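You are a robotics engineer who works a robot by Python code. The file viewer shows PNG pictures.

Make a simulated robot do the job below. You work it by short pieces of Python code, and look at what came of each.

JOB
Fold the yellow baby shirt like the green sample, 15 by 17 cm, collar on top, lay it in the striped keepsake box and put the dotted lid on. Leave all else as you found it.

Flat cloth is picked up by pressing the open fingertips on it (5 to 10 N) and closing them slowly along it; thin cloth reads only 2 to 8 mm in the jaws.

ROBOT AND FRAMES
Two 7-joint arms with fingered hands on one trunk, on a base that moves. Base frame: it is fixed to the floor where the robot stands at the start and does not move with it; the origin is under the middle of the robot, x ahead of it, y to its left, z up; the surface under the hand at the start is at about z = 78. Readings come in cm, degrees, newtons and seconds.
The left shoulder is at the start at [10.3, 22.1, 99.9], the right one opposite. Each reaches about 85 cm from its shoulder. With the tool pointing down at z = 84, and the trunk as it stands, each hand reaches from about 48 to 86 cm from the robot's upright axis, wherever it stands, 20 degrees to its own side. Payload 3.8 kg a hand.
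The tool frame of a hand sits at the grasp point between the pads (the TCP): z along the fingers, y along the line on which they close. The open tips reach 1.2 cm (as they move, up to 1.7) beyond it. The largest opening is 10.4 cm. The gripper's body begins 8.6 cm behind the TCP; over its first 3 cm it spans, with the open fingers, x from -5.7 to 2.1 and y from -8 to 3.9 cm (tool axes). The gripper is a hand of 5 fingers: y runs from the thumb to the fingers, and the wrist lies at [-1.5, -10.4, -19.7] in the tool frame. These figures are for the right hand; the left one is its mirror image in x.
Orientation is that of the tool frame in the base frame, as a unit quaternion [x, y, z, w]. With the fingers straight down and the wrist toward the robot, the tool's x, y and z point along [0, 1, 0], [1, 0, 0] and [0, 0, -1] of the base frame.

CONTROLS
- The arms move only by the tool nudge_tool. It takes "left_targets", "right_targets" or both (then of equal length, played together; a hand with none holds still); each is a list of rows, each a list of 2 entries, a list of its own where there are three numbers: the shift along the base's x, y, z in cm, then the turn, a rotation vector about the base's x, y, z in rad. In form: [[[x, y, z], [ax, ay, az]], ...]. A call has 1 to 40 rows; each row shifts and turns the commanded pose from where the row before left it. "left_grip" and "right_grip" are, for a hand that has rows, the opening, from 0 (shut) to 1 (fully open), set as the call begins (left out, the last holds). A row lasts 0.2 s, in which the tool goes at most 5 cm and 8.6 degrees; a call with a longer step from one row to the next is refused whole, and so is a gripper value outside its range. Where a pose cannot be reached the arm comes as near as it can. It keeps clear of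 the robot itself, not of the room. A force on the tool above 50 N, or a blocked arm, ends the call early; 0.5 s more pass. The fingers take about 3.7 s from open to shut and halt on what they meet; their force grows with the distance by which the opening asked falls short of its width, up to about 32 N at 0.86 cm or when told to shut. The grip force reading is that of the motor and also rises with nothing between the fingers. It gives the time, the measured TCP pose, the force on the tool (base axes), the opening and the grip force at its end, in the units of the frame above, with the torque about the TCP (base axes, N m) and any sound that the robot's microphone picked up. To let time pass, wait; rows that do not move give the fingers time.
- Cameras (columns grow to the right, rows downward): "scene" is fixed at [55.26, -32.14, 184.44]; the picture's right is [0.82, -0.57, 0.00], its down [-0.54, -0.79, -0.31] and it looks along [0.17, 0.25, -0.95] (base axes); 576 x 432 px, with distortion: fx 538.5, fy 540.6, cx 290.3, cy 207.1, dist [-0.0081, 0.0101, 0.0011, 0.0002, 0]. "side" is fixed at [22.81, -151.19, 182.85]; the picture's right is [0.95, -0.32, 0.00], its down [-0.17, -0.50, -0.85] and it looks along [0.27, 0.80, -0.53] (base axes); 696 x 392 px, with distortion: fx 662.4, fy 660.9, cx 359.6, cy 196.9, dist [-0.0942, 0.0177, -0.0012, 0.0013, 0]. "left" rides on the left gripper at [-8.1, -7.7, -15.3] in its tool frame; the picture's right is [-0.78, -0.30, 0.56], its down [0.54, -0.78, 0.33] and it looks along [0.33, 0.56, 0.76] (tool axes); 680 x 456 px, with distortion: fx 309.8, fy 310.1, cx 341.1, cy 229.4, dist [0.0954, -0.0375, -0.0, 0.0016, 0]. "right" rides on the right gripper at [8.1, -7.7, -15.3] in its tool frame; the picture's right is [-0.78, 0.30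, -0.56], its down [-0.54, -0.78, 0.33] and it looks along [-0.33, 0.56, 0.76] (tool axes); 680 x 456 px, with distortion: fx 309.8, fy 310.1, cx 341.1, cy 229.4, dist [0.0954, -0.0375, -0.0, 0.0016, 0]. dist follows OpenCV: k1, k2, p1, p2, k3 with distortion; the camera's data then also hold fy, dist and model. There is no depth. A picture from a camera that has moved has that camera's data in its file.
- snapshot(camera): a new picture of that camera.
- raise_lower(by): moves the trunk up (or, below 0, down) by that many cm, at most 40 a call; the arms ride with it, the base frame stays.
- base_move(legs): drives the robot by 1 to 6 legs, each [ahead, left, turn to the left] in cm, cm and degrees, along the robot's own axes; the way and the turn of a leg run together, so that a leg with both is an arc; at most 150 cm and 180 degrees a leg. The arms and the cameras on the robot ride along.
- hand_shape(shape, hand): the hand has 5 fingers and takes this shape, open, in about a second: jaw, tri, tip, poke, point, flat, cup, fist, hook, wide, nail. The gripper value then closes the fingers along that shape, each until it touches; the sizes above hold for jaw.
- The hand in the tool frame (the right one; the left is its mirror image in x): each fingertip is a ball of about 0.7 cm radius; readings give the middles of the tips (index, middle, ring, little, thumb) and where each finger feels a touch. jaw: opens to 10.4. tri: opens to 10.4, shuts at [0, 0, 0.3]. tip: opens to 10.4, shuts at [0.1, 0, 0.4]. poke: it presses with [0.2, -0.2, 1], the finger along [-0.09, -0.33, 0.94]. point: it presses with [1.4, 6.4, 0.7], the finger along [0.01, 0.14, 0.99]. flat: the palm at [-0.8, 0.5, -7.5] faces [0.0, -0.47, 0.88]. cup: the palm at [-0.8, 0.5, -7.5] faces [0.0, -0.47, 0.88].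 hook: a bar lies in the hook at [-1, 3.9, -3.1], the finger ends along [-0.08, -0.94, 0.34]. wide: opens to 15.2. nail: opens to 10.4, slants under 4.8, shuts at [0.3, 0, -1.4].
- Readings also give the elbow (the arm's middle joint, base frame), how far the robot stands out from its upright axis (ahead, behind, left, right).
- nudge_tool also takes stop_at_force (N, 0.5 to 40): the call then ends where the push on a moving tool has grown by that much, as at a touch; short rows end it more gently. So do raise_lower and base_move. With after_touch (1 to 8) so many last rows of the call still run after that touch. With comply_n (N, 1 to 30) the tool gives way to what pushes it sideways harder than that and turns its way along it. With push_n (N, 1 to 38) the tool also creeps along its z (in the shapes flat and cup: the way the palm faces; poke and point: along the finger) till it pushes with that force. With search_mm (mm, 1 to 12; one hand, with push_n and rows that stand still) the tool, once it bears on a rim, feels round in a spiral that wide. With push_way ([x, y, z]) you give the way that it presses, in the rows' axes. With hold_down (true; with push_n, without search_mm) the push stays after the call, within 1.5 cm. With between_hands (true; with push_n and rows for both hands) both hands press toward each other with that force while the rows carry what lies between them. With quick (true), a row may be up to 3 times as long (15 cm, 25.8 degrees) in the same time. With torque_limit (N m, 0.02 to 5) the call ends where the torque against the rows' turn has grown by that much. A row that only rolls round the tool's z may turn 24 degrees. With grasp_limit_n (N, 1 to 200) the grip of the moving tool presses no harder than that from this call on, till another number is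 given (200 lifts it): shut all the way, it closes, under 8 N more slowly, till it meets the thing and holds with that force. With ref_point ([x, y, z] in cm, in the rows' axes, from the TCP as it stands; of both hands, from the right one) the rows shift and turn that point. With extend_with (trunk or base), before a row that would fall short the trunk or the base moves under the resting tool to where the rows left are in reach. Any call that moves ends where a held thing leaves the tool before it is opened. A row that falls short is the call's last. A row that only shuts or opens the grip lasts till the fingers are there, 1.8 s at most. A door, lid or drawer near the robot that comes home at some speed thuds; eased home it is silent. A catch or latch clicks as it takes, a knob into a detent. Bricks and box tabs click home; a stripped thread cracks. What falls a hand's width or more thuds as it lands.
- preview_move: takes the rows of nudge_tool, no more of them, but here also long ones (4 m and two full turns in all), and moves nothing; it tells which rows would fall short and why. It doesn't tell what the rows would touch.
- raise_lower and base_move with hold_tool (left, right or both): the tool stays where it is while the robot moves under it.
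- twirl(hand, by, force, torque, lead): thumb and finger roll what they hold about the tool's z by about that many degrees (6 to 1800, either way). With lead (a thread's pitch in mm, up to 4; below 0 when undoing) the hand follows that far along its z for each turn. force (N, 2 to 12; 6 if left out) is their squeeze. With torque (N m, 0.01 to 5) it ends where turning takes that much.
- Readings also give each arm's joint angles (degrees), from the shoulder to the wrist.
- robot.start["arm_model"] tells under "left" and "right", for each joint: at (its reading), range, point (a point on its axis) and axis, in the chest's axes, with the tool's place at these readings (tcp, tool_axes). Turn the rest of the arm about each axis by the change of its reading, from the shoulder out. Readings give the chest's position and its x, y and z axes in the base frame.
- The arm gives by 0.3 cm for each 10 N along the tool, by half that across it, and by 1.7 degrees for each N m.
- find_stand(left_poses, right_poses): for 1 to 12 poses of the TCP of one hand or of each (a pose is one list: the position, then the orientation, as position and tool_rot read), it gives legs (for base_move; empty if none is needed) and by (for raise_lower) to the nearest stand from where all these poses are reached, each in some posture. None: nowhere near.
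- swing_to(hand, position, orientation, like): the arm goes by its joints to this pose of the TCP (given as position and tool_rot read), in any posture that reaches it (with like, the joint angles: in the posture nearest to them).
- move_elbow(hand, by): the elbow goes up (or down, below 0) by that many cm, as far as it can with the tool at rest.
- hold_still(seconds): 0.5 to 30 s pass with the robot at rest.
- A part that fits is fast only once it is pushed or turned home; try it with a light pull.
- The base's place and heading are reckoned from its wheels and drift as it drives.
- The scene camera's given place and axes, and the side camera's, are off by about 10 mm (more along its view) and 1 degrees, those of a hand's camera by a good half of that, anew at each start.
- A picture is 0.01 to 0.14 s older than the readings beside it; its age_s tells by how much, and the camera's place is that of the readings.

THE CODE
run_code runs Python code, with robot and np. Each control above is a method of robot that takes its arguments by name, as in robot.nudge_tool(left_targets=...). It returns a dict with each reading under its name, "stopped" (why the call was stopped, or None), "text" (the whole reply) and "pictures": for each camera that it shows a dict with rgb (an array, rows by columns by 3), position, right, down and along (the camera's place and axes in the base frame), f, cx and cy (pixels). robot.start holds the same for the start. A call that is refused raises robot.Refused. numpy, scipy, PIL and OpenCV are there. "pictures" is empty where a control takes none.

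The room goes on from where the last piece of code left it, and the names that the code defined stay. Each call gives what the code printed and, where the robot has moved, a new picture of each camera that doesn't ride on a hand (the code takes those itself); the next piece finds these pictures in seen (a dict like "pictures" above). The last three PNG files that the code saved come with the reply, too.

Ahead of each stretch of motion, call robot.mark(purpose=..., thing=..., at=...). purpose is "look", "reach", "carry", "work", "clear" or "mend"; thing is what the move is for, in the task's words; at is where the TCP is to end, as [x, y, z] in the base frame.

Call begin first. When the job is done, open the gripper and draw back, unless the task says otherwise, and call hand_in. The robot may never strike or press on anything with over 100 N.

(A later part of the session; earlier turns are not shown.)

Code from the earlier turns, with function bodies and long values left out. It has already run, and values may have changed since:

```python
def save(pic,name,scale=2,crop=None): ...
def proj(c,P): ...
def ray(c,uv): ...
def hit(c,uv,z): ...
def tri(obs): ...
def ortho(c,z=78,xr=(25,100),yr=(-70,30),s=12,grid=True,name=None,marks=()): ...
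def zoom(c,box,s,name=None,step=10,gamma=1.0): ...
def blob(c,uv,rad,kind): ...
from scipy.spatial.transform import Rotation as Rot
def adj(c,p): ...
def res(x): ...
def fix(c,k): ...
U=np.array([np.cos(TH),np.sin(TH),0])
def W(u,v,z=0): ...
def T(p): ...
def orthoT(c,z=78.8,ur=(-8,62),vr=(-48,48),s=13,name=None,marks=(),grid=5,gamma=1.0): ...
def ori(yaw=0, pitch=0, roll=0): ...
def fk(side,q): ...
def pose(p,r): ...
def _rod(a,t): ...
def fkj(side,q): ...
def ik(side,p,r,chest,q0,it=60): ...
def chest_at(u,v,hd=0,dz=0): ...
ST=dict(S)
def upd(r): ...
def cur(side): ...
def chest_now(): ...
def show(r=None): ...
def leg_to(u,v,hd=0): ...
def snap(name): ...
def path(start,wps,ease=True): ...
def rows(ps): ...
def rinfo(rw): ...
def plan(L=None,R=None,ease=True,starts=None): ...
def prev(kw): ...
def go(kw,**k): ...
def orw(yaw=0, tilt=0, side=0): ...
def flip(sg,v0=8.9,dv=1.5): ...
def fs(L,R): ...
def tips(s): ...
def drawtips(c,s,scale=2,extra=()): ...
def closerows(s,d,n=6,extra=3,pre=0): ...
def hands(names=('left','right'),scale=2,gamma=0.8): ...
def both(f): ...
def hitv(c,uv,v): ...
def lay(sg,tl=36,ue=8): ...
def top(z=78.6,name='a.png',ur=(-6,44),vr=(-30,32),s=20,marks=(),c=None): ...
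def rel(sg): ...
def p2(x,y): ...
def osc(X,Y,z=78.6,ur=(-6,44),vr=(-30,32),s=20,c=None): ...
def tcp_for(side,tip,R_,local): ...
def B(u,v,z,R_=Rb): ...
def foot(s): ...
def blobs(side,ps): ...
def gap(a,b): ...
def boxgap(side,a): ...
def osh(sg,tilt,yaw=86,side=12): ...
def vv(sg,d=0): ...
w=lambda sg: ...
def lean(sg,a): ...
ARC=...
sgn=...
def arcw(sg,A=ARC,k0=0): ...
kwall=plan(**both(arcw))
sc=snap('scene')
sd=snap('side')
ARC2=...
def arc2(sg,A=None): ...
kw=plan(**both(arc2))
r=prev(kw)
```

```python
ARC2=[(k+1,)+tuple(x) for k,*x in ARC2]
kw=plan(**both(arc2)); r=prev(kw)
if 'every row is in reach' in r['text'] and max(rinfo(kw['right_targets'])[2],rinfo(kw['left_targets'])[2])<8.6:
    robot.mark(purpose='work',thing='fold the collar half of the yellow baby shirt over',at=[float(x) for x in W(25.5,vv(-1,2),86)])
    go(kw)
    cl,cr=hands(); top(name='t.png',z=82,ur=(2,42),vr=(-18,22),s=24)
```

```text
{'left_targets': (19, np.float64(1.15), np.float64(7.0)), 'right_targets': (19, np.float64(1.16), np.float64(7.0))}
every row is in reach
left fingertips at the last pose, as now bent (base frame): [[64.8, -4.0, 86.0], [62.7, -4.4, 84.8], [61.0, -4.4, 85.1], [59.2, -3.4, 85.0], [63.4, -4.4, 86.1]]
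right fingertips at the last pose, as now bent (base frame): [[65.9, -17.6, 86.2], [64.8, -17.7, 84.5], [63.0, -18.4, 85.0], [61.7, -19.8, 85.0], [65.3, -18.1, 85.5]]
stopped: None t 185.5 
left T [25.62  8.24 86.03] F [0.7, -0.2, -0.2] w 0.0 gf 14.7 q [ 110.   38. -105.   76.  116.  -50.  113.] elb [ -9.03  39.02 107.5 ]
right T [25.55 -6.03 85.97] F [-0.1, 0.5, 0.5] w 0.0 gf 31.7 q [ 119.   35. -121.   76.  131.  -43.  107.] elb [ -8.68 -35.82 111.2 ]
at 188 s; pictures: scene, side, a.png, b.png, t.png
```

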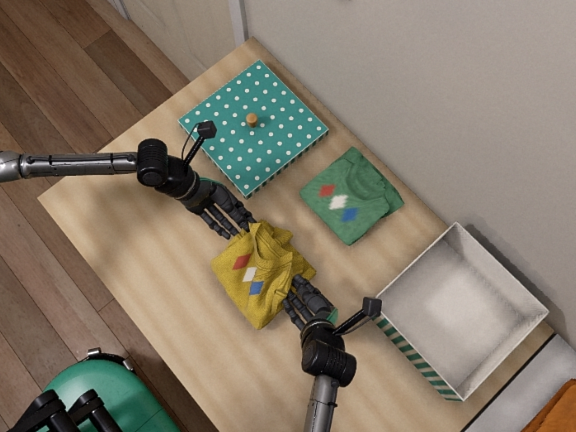

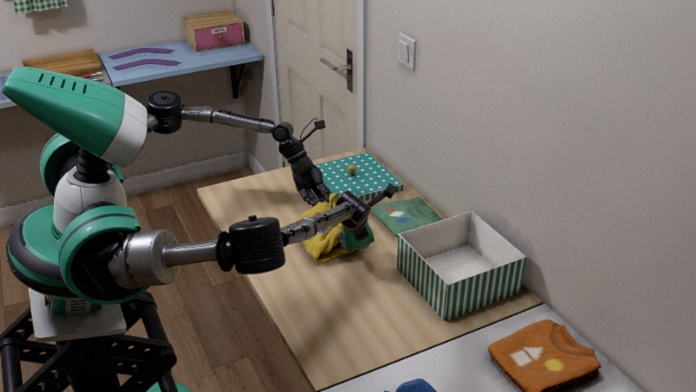

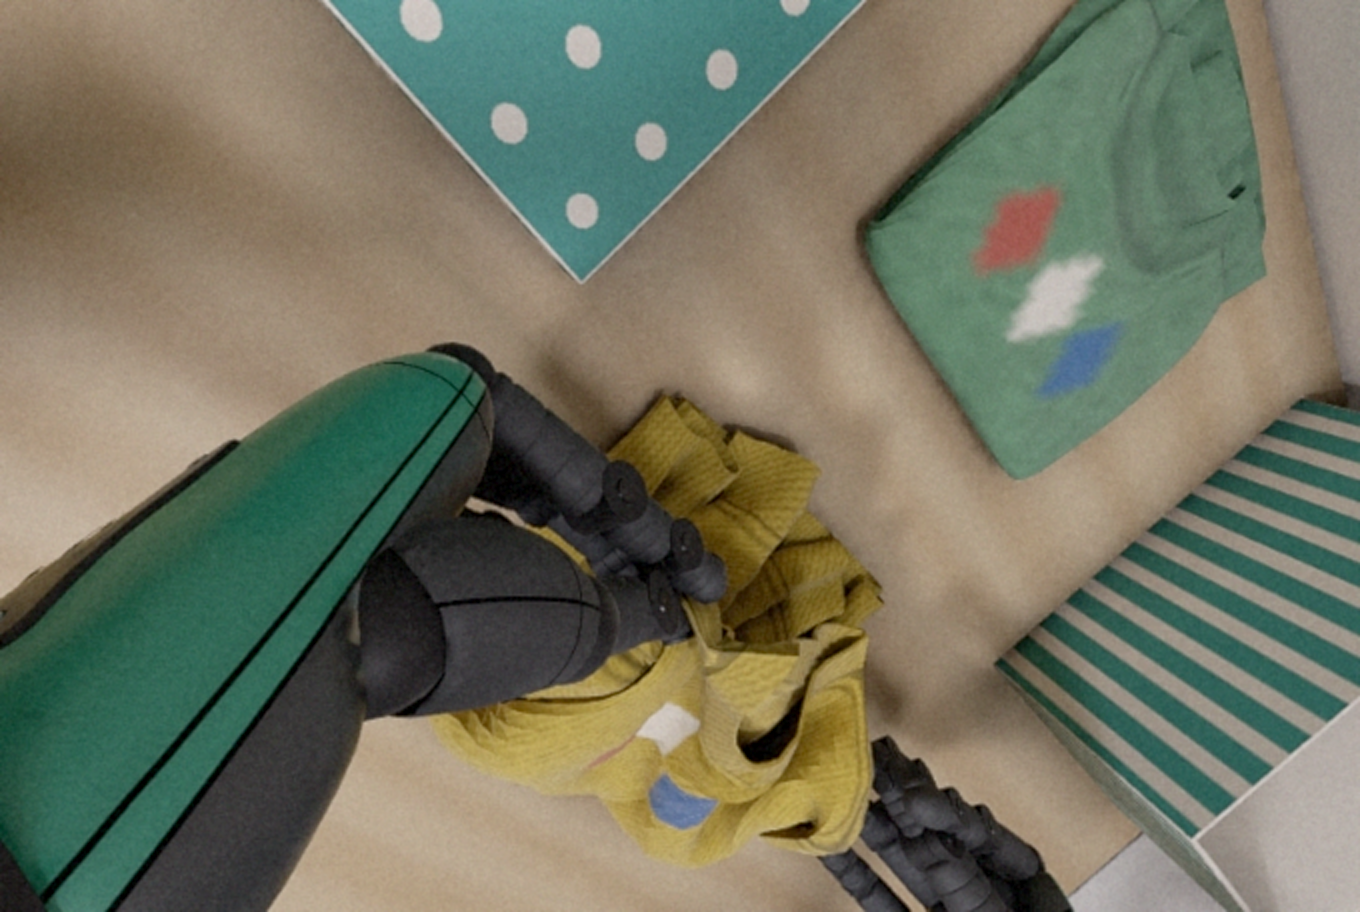

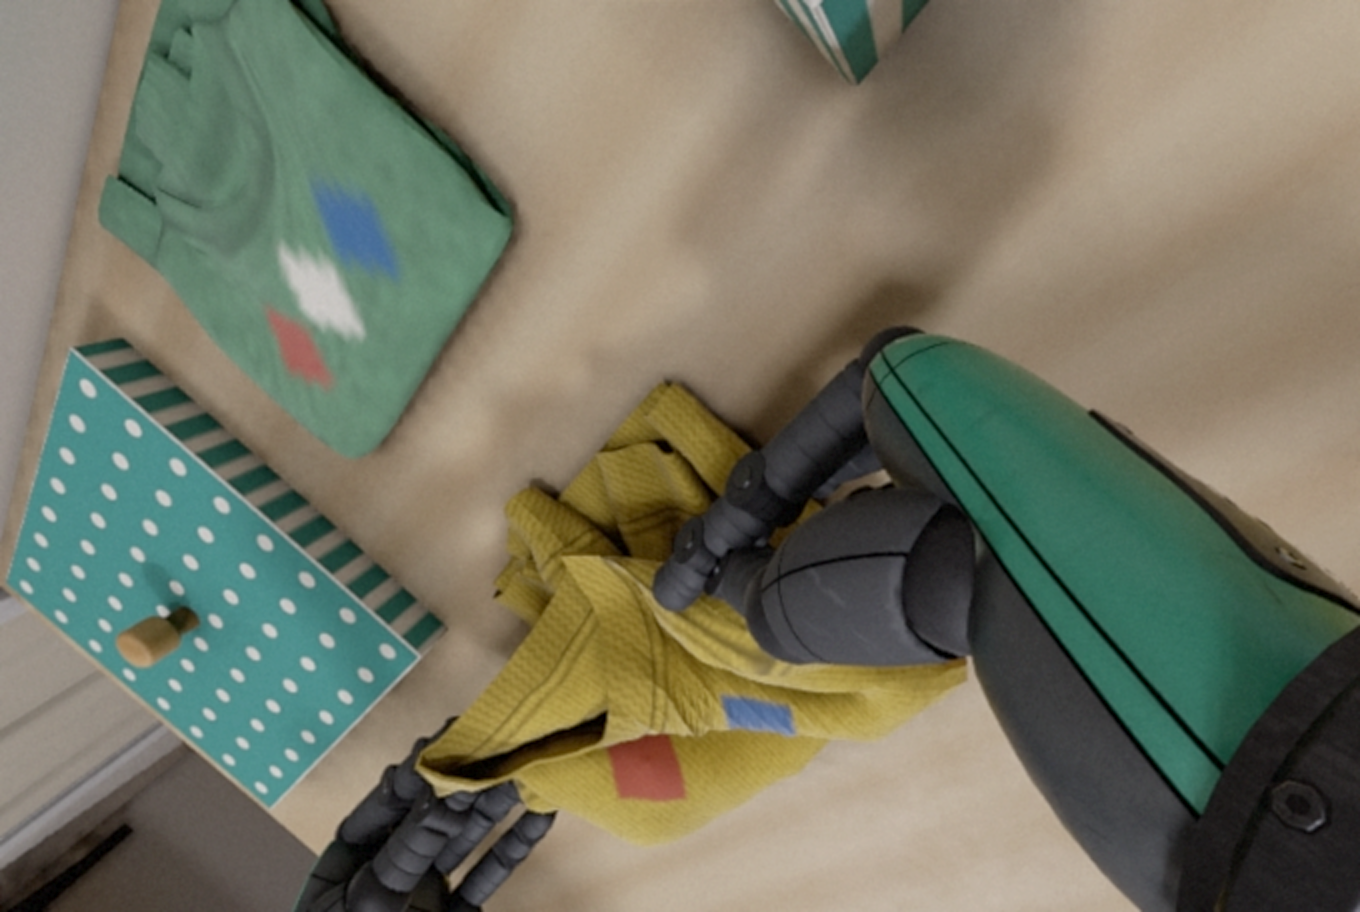

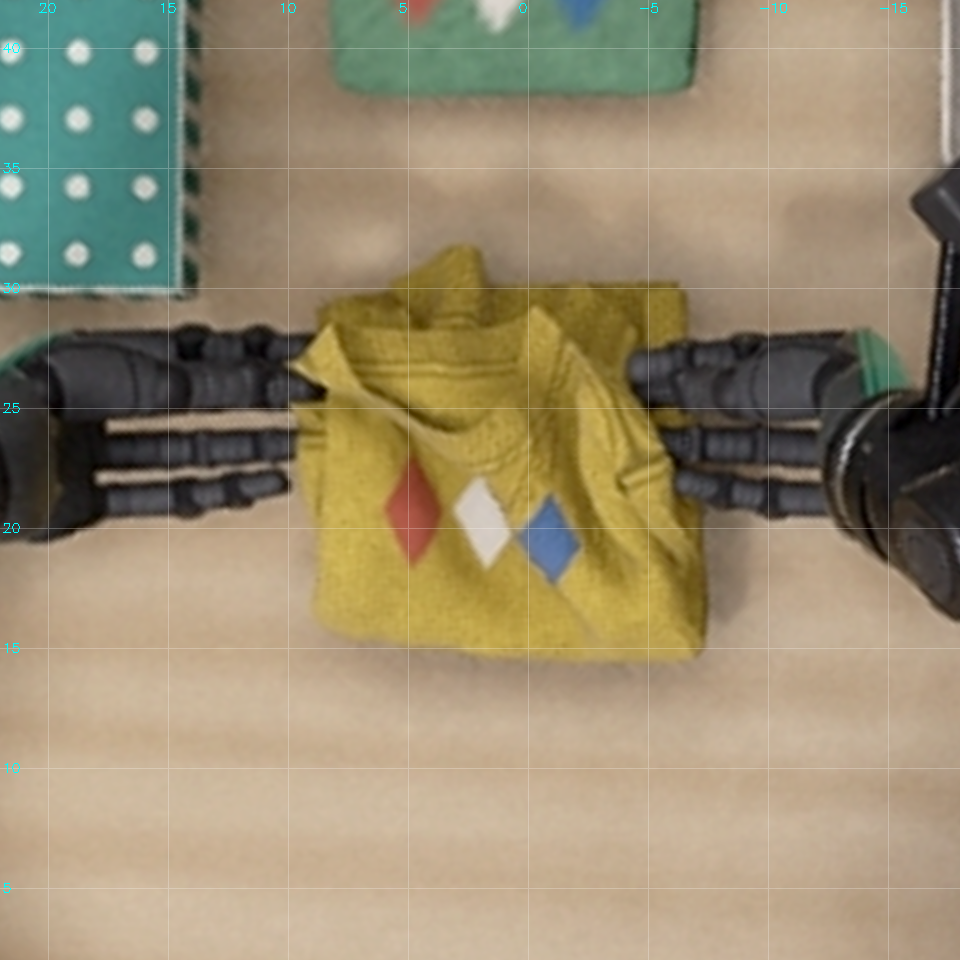

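```python
w=lambda sg:[(4,W(26.6,7.9 if sg>0 else -5.6,84.6),osh(sg,-168,yaw=90,side=117)),(9,W(27.2,7.7 if sg>0 else -5.2,82.8),osh(sg,-172,yaw=90,side=121))]
kw=plan(**both(w)); r=prev(kw)
for s,sg in(('left',1),('right',-1)):
    A,ra=blobs(s,w(sg)[-1][1:]); print(s,round((A[:,2]-ra).min(),1),round(boxgap(s,w(sg)[-1][1:]),1),[ (np.round(T(a),1).tolist(),x) for a,x in zip(A,ra) if a[2]-x<82])
if 'every row is in reach' in r['text']:
    robot.mark(purpose='work',thing='lay the collar half of the yellow baby shirt on the hem half',at=[float(x) for x in W(27.2,-5.2,82.8)])
    go(kw,stop_at_force=6)
    cl,cr=hands(); top(name='t.png',z=81,ur=(2,42),vr=(-18,22),s=24)
```

```text
{'left_targets': (9, np.float64(0.58), np.float64(2.4)), 'right_targets': (9, np.float64(0.59), np.float64(2.4))}
every row is in reach
left fingertips at the last pose, as now bent (base frame): [[66.3, -4.3, 82.6], [64.4, -4.6, 81.5], [62.5, -4.7, 82.3], [60.8, -3.8, 82.7], [64.9, -4.6, 82.7]]
right fingertips at the last pose, as now bent (base frame): [[67.5, -16.5, 83.6], [66.3, -16.9, 81.3], [64.4, -17.3, 82.4], [63.1, -18.7, 82.7], [66.8, -17.5, 82.2]]
left 79.5 24.2 [([27.9, 13.5, 82.0], np.float64(1.3)), ([26.2, 13.6, 81.5], np.float64(1.3)), ([24.4, 13.6, 81.3], np.float64(1.3)), ([22.7, 13.9, 81.5], np.float64(1.2)), ([27.2, 7.7, 82.8], np.float64(1.2)), ([24.8, 9.0, 80.3], np.float64(0.8)), ([28.1, 8.7, 80.6], np.float64(0.8))]
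right 79.5 3.9 [([27.9, -11.0, 82.0], np.float64(1.3)), ([26.2, -11.1, 81.5], np.float64(1.3)), ([24.4, -11.1, 81.3], np.float64(1.3)), ([22.7, -11.4, 81.5], np.float64(1.2)), ([27.2, -5.2, 82.8], np.float64(1.2)), ([24.8, -6.5, 80.3], np.float64(0.8)), ([28.1, -6.2, 80.6], np.float64(0.8))]
stopped: None t 192.9 
left T [27.16  7.7  82.76] F [0.8, -0.1, -0.4] w 0.0 gf 14.5 q [ 108.   26. -106.   59.  118.  -62.  114.] elb [ -6.21  33.48 107.  ]
right T [27.19 -5.28 82.77] F [0.3, 0.8, 0.3] w 0.0 gf 31.9 q [ 115.   23. -120.   58.  130.  -57.  111.] elb [ -5.93 -30.17 109.6 ]
at 196 s; pictures: scene, side, a.png, b.png, t.png
```

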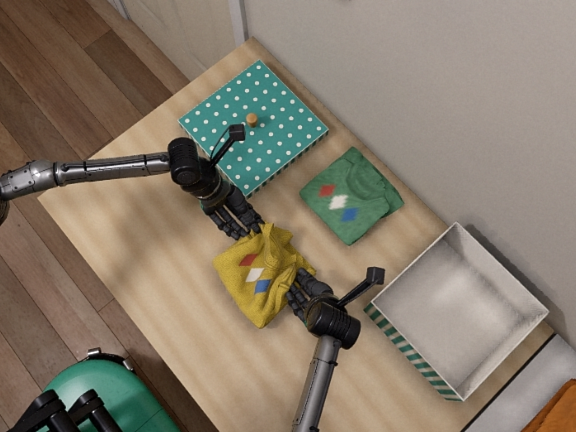

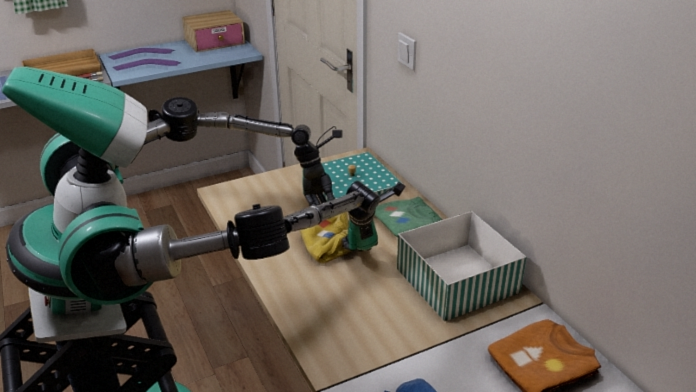

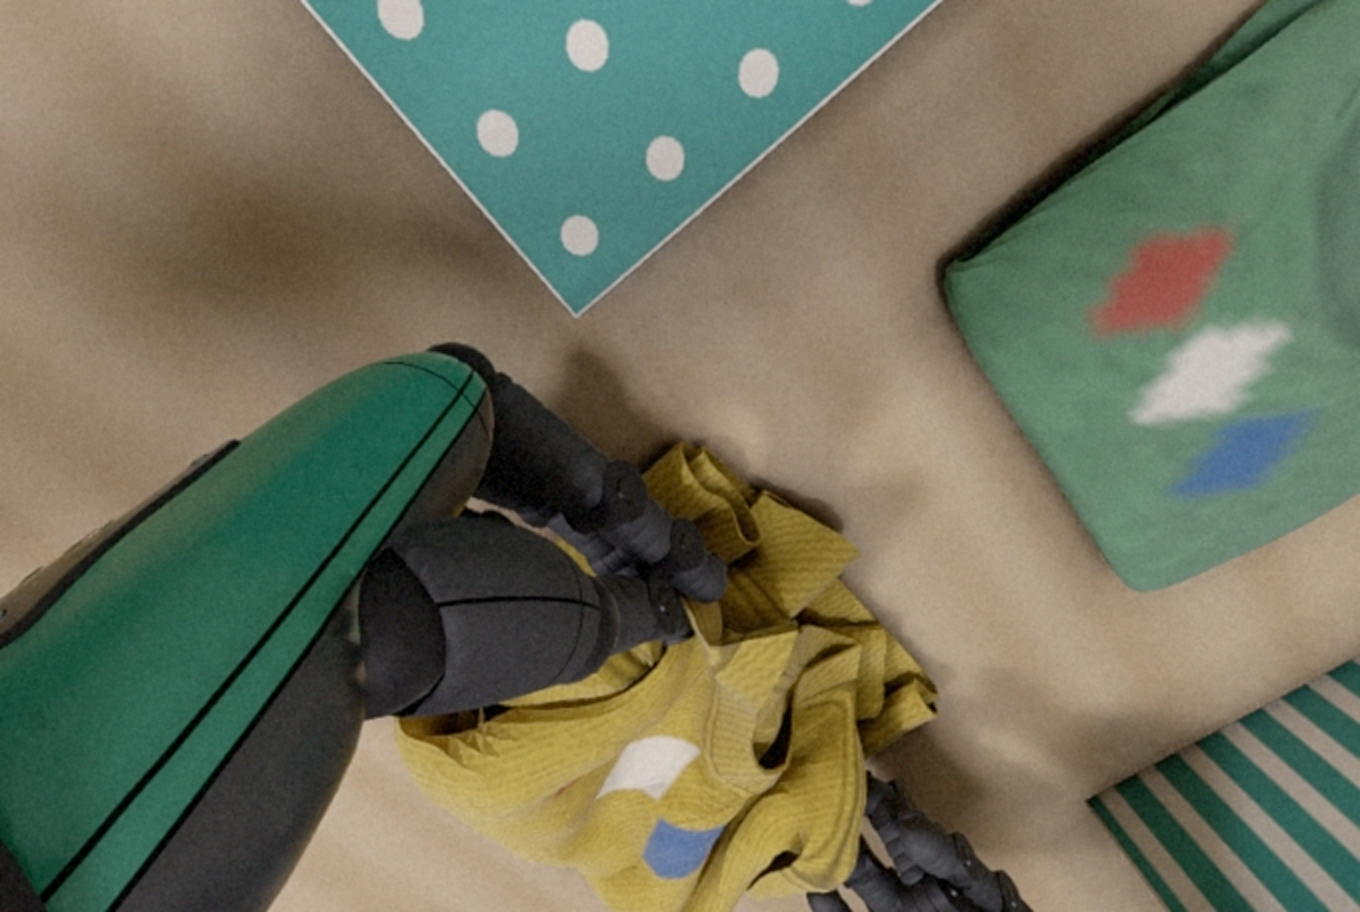

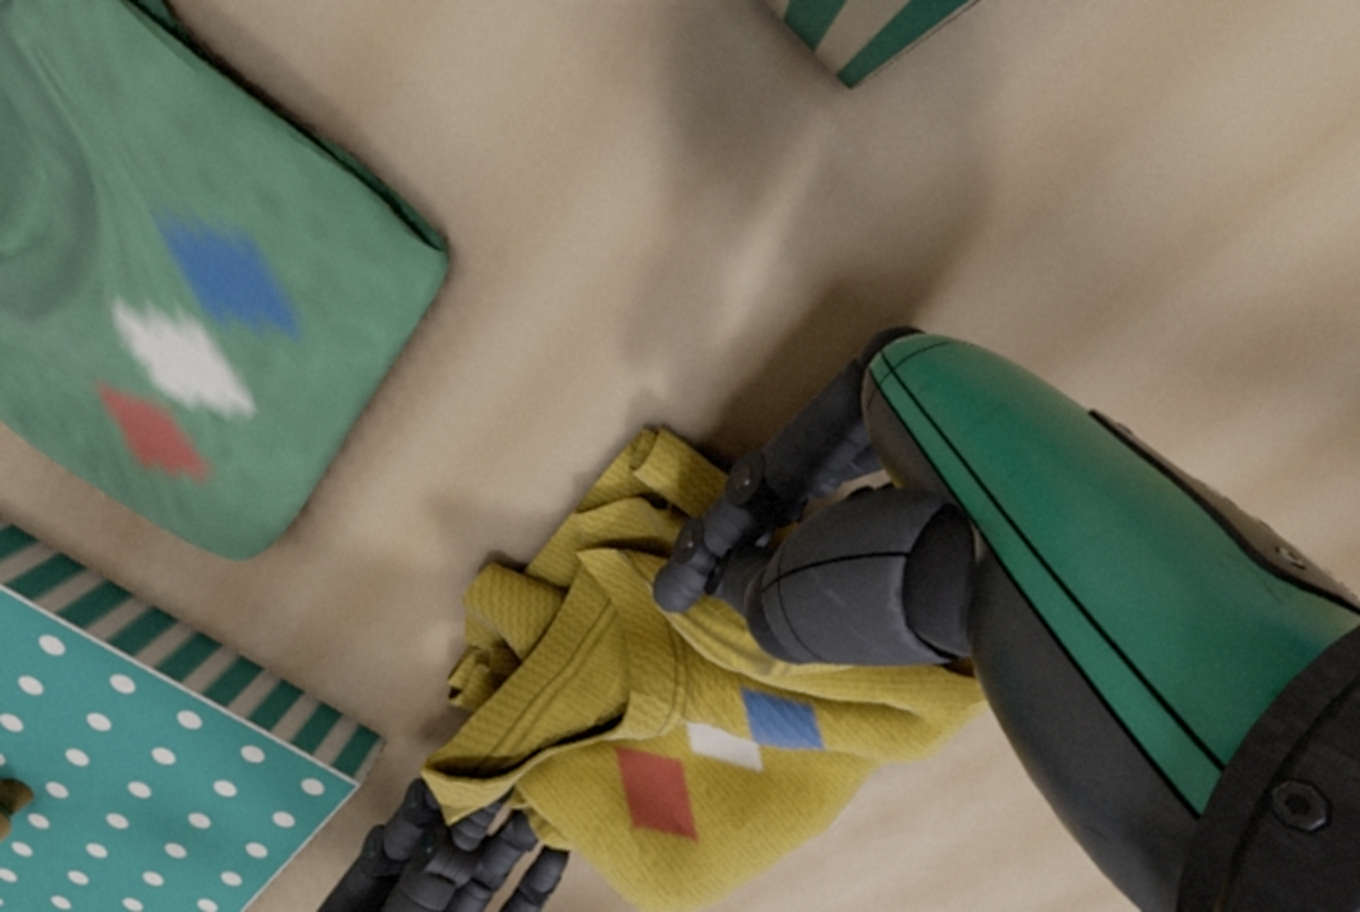

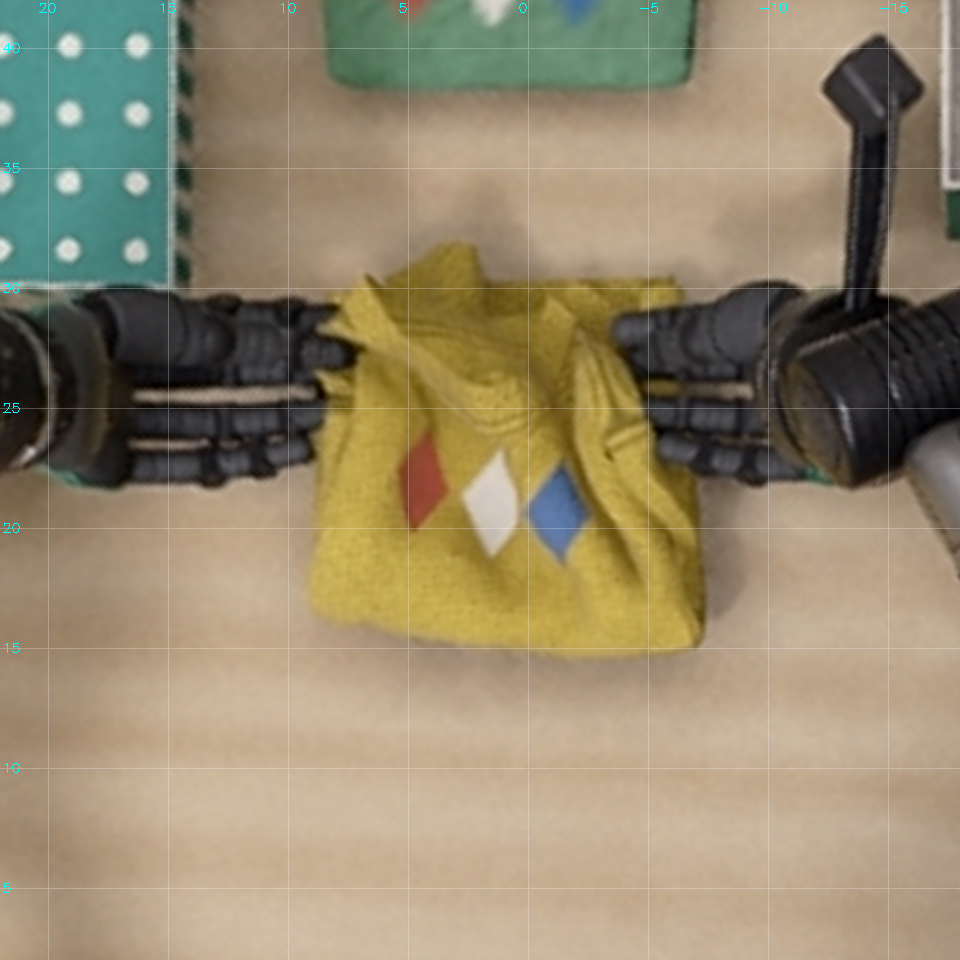

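```python
def campose(side,pose):
    p,R_=pose; m=1 if side=='right' else -1
    c=dict(cr['raw'] if side=='right' else cl['raw'])
    rt=[-0.78,0.30,-0.56] if m>0 else [-0.78,-0.30,0.56]; dn=[-0.54*m,-0.78,0.33]; al=[-0.33*m,0.56,0.76]
    c.update(position=p+R_.apply([8.1*m,-7.7,-15.3]),right=R_.apply(rt),down=R_.apply(dn),along=R_.apply(al)); return c
for pose_ in [(W(24,22,89),orw(-45,20)),(W(24,22,88),orw(-60,25)),(W(24,20,87),osh(1,30,yaw=70,side=0)),(W(22,24,90),orw(-30,10))]:
    c=campose('left',pose_); print(T(c['position']),np.round(proj(c,np.array([W(15,1.5,80),W(30,1.5,82),W(8,1.5,82),W(43,-28,89)]))).tolist(), round(np.degrees((pose_[1]*cur('left')[1].inv()).magnitude())))
print(round(np.degrees((orw(0,35)*cur('right')[1].inv()).magnitude())))
RL=cur('left')[1];RR=cur('right')[1]
wL=[(3,W(27.2,7.9,82.9),RL),(8,W(26.3,12.3,84.3),RL),(14,W(25,17.5,88),osh(1,-130,yaw=90,side=100)),(34,W(24,22,89),orw(-45,20))]
wR=[(3,W(27.2,-5.4,82.9),RR),(8,W(26,-9.6,84.5),RR),(14,W(21,-12,88.5),Rot.from_rotvec(0.25*(orw(0,35)*RR.inv()).as_rotvec())*RR),(34,W(9,0,87),orw(0,35))]
wL[2]=(14,wL[2][1],Rot.from_rotvec(0.22*(wL[3][2]*RL.inv()).as_rotvec())*RL)
kw=plan(L=wL,R=wR); r=prev(kw)
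PL=path(cur('left'),wL); PR=path(cur('right'),wR)
print([round(boxgap('right',b),1) for b in PR]); print([round(gap(a,b),1) for a,b in zip(PL,PR)])
for s,P in(('left',PL),('right',PR)): print([round(float((blobs(s,x)[0][:,2]-blobs(s,x)[1]).min()),1) for x in P])
print(ST['stands out'],ST['trunk travel left (down, up)'])
```

```text
[ 8.27 21.72 99.56] [[670.0, 19.0], [437.0, 90.0], [-10000.0, -10000.0], [395.0, -109.0]] 147
[ 7.69 24.62 97.27] [[559.0, -14.0], [386.0, 104.0], [-10000.0, -10000.0], [315.0, -31.0]] 163
[ 7.48 24.47 95.13] [[491.0, -6.0], [355.0, 130.0], [580.0, -166.0], [275.0, 25.0]] 174
[  8.79  20.84 103.21] [[718.0, 68.0], [479.0, 62.0], [-10000.0, -10000.0], [493.0, -210.0]] 130
117
{'left_targets': (34, np.float64(1.32), np.float64(7.6)), 'right_targets': (34, np.float64(1.41), np.float64(6.4))}
every row is in reach
left fingertips at the last pose, as now bent (base frame): [[59.6, 8.7, 88.4], [61.4, 9.9, 88.7], [61.5, 11.8, 89.6], [62.0, 12.8, 91.2], [60.1, 10.0, 88.7]]
right fingertips at the last pose, as now bent (base frame): [[47.4, -14.0, 86.5], [49.8, -15.2, 86.9], [48.8, -17.1, 87.0], [48.4, -18.7, 88.1], [48.9, -14.8, 87.5]]
[np.float64(3.8), np.float64(3.8), np.float64(3.8), np.float64(3.8), np.float64(3.6), np.float64(3.4), np.float64(3.4), np.float64(3.6), np.float64(3.9), np.float64(4.3), np.float64(4.9), np.float64(5.5), np.float64(6.2), np.float64(6.9), np.float64(7.6), np.float64(8.2), np.float64(8.9), np.float64(9.7), np.float64(10.7), np.float64(11.7), np.float64(12.9), np.float64(14.1), np.float64(15.4), np.float64(16.6), np.float64(17.7), np.float64(18.8), np.float64(19.9), np.float64(20.9), np.float64(21.9), np.float64(22.7), np.float64(23.3), np.float64(23.9), np.float64(24.3), np.float64(24.6), np.float64(24.7)]
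[np.float64(10.6), np.float64(10.6), np.float64(10.7), np.float64(10.9), np.float64(11.7), np.float64(13.3), np.float64(15.5), np.float64(17.7), np.float64(19.5), np.float64(21.1), np.float64(22.7), np.float64(24.3), np.float64(25.5), np.float64(26.4), np.float64(26.8), np.float64(27.0), np.float64(26.7), np.float64(24.7), np.float64(22.6), np.float64(20.6), np.float64(18.8), np.float64(17.2), np.float64(15.9), np.float64(14.9), np.float64(14.2), np.float64(13.8), np.float64(13.7), np.float64(13.7), np.float64(13.9), np.float64(14.2), np.float64(14.6), np.float64(14.9), np.float64(15.2), np.float64(15.4), np.float64(15.5)]
[79.5, 79.5, 79.5, 79.6, 79.7, 80.0, 80.3, 80.6, 81.0, 81.5, 82.2, 83.0, 83.7, 84.3, 84.7, 84.8, 85.1, 85.3, 85.6, 85.8, 86.2, 86.5, 86.9, 87.2, 87.6, 87.6, 87.7, 87.7, 87.7, 87.7, 87.8, 87.8, 87.8, 87.8, 87.8]
[79.5, 79.5, 79.5, 79.6, 79.8, 80.0, 80.4, 80.8, 81.2, 81.8, 82.6, 83.5, 84.4, 85.0, 85.4, 85.4, 85.5, 85.6, 85.8, 85.9, 86.0, 86.2, 86.4, 86.5, 86.5, 86.4, 86.3, 86.2, 86.1, 86.0, 86.0, 85.9, 85.8, 85.8, 85.8]
[71.0, 35.0, 40.0, 39.0] [-14.8, 30.8]
at 200 s; pictures: scene, side
```

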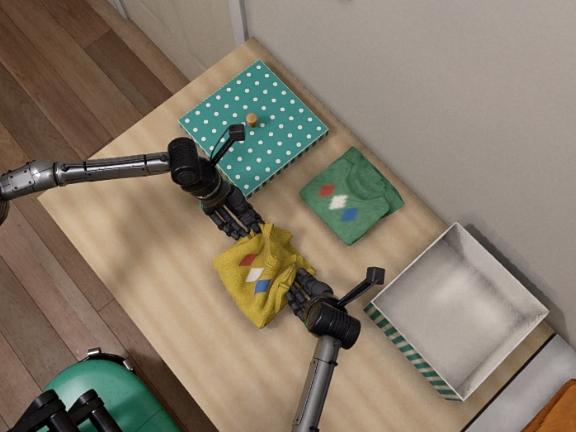

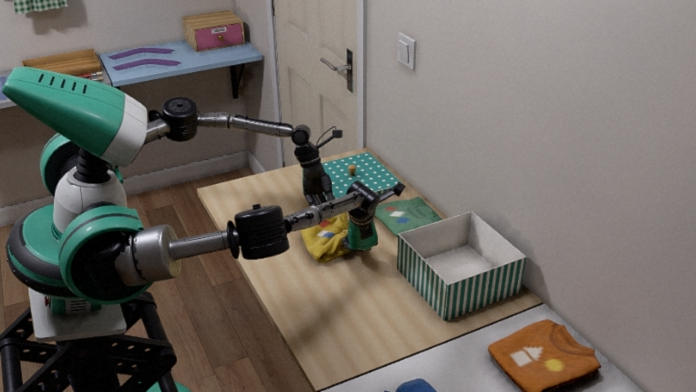

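```python
RLe=orw(-50,20)
wL=[(4,W(27.2,7.9,83.0),RL),(9,W(26.3,12.3,84.3),RL),(15,W(24,17.5,87.5),Rot.from_rotvec(0.2*(RLe*RL.inv()).as_rotvec())*RL),(36,W(17,21,88),RLe)]
wR=[(4,W(27.2,-5.4,83.0),RR),(9,W(26,-9.6,84.5),RR),(15,W(21,-12,88),Rot.from_rotvec(0.22*(orw(0,35)*RR.inv()).as_rotvec())*RR),(36,W(8,0,86),orw(0,35))]
kw=plan(L=wL,R=wR); r=prev(kw)
PL=path(cur('left'),wL); PR=path(cur('right'),wR)
g=min(gap(a,b) for a,b in zip(PL,PR)); print(g, min(boxgap('right',b) for b in PR))
if 'every row is in reach' in r['text'] and g>4 and max(rinfo(kw['right_targets'])[2],rinfo(kw['left_targets'])[2])<8.6:
    robot.mark(purpose='clear',thing='folded yellow baby shirt',at=[float(x) for x in W(8,0,86)])
    go(kw,left_grip=0.2,right_grip=0.2)
    cl,cr=hands(); top(name='t.png',z=80.5,ur=(8,58),vr=(-18,22),s=22)
```

```text
{'left_targets': (36, np.float64(1.32), np.float64(7.7)), 'right_targets': (36, np.float64(1.34), np.float64(5.8))}
every row is in reach
left fingertips at the last pose, as now bent (base frame): [[52.8, 6.7, 87.4], [54.6, 7.7, 87.7], [54.9, 9.5, 88.6], [55.5, 10.5, 90.3], [53.4, 7.9, 87.8]]
right fingertips at the last pose, as now bent (base frame): [[46.5, -14.1, 85.5], [48.9, -15.3, 85.9], [47.9, -17.3, 86.0], [47.4, -18.9, 87.1], [48.0, -14.9, 86.5]]
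10.487527942708398 3.40905358135672
stopped: None t 212.0 
left T [17.04 20.98 87.99] F [0.2, -0.5, 0.3] w 2.12 gf 0.0 q [ 120.   70. -110.  113.   84.  -31.   -8.] elb [-21.19  49.57 108.52]
right T [ 8.06  0.01 86.  ] F [0.5, -0.4, -0.2] w 2.12 gf 0.0 q [ 132.   13. -130.  132.   27.  -90.  135.] elb [ -7.28 -25.63 118.11]
at 212 s; pictures: scene, side, a.png, b.png, t.png
```

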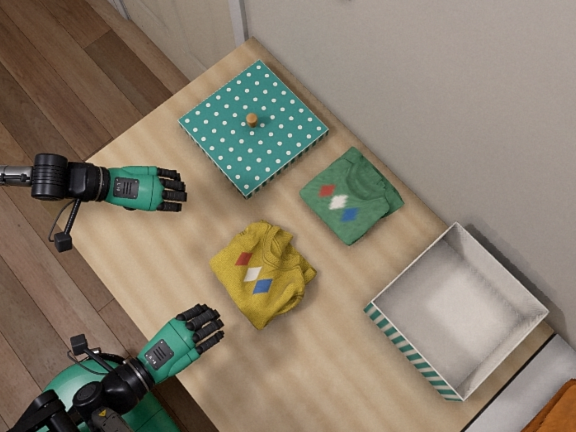

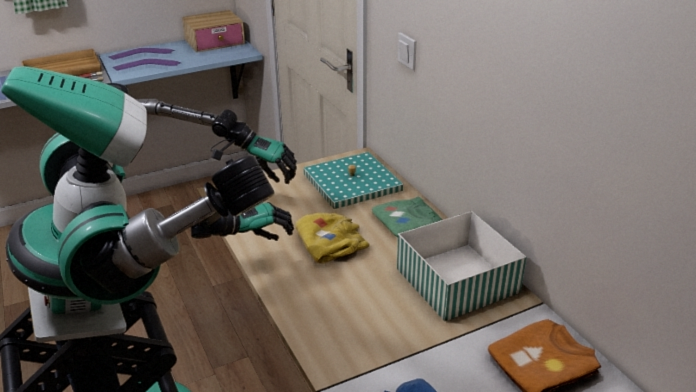

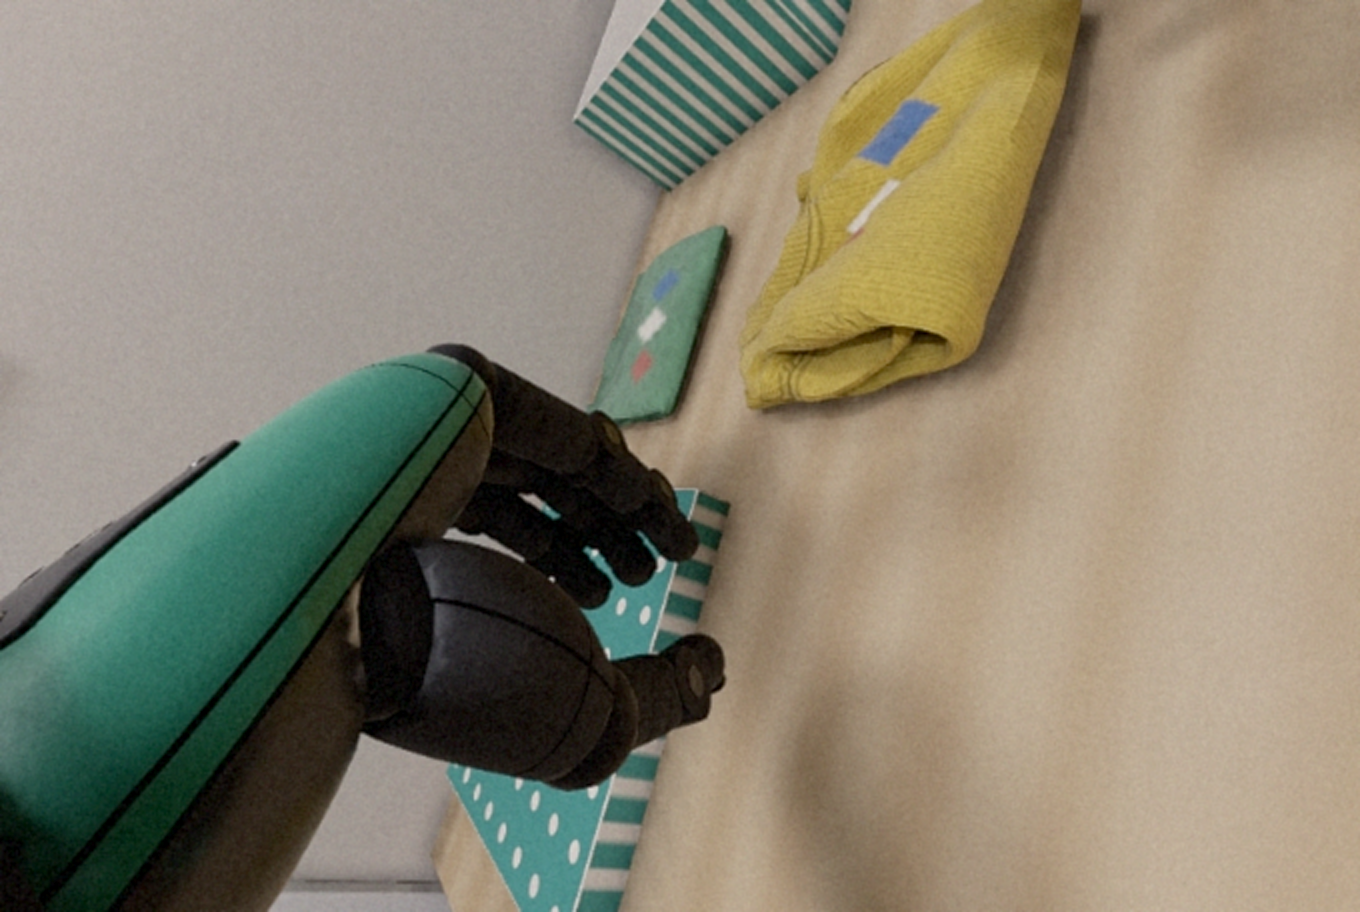

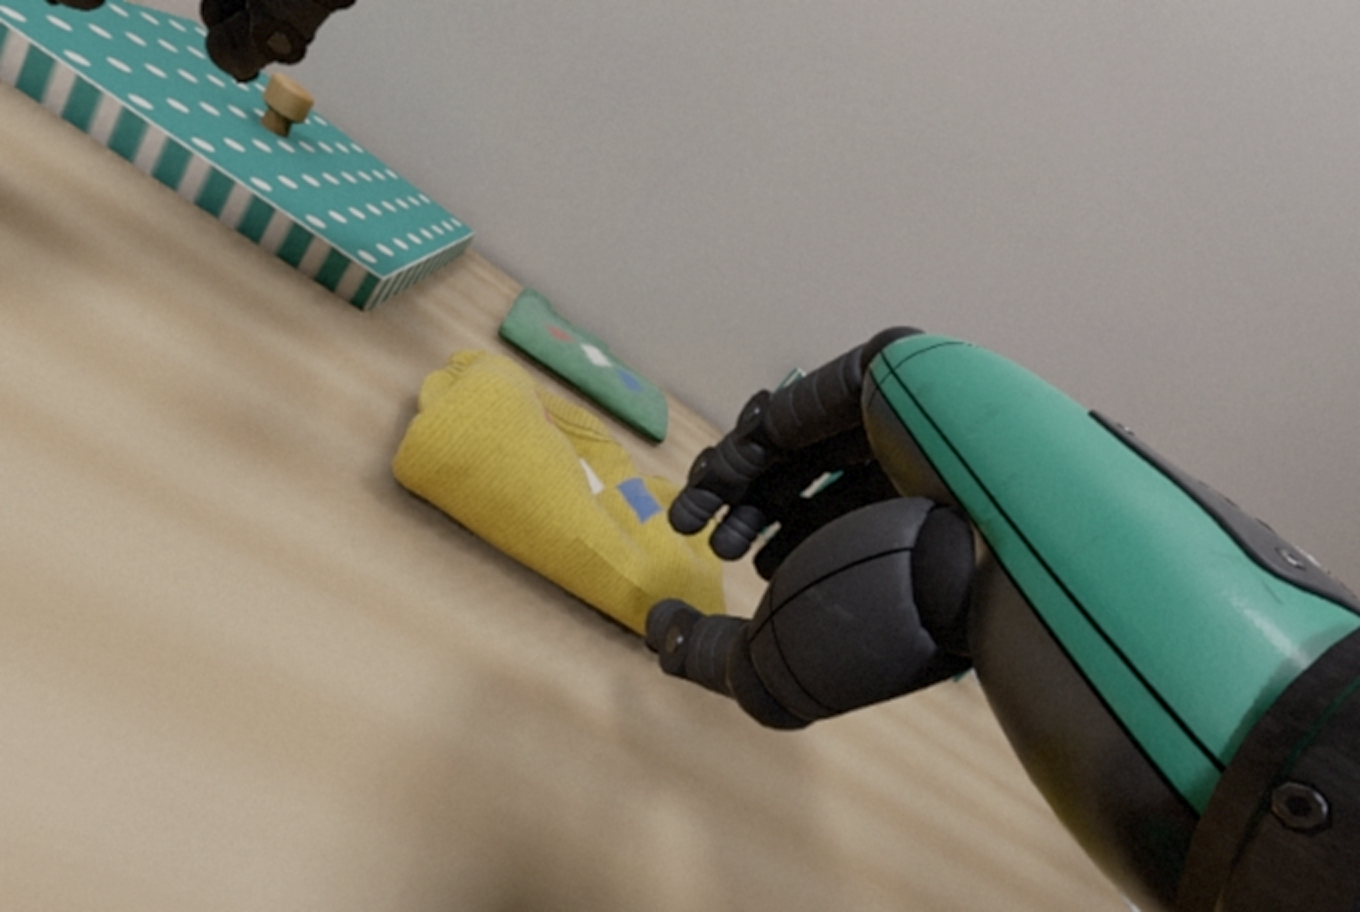

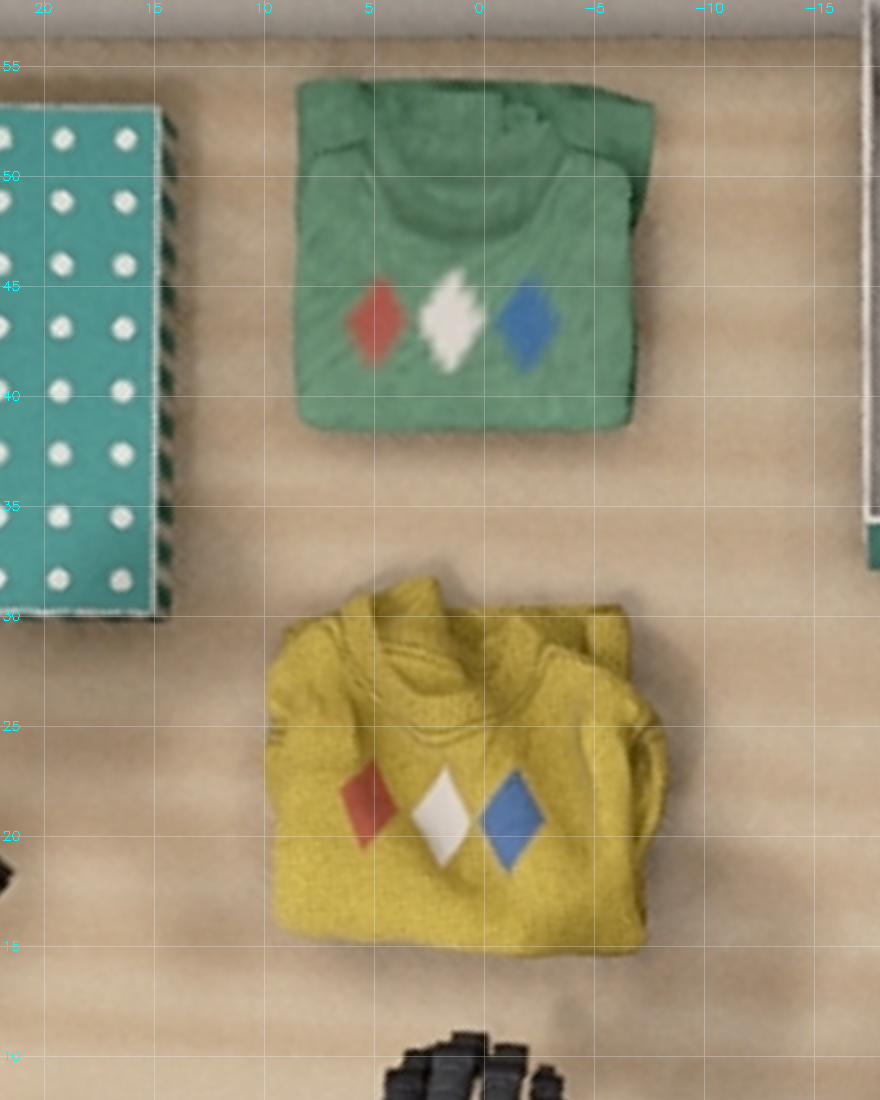

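```python
sc=snap('scene'); sd=snap('side')
zoom(sc,(195,205,335,345),7,'a.png',gamma=0.8); zoom(sd,(285,190,450,275),8,'b.png',gamma=0.8)
def cen(c,box,col):
    im=c['rgb'][box[1]:box[3],box[0]:box[2]].astype(float); R_,G_,B_=im[...,0],im[...,1],im[...,2]
    m={'b':(B_>R_+15),'r':(R_>1.45*G_)&(R_>90)}[col]; y,x=np.nonzero(m); return np.array([x.mean()+box[0],y.mean()+box[1]]),m.sum()
for col in 'br':
    a=cen(sc,(225,240,285,305),col); b=cen(sd,(305,212,345,245),col); print(col,a,b)
```

```text
b (array([261.96, 285.74]), np.int64(163)) (array([328.8, 235.8]), np.int64(35))
r (array([243.59, 258.7 ]), np.int64(170)) (array([320.68, 222.34]), np.int64(77))
at 212 s; pictures: a.png, b.png
```

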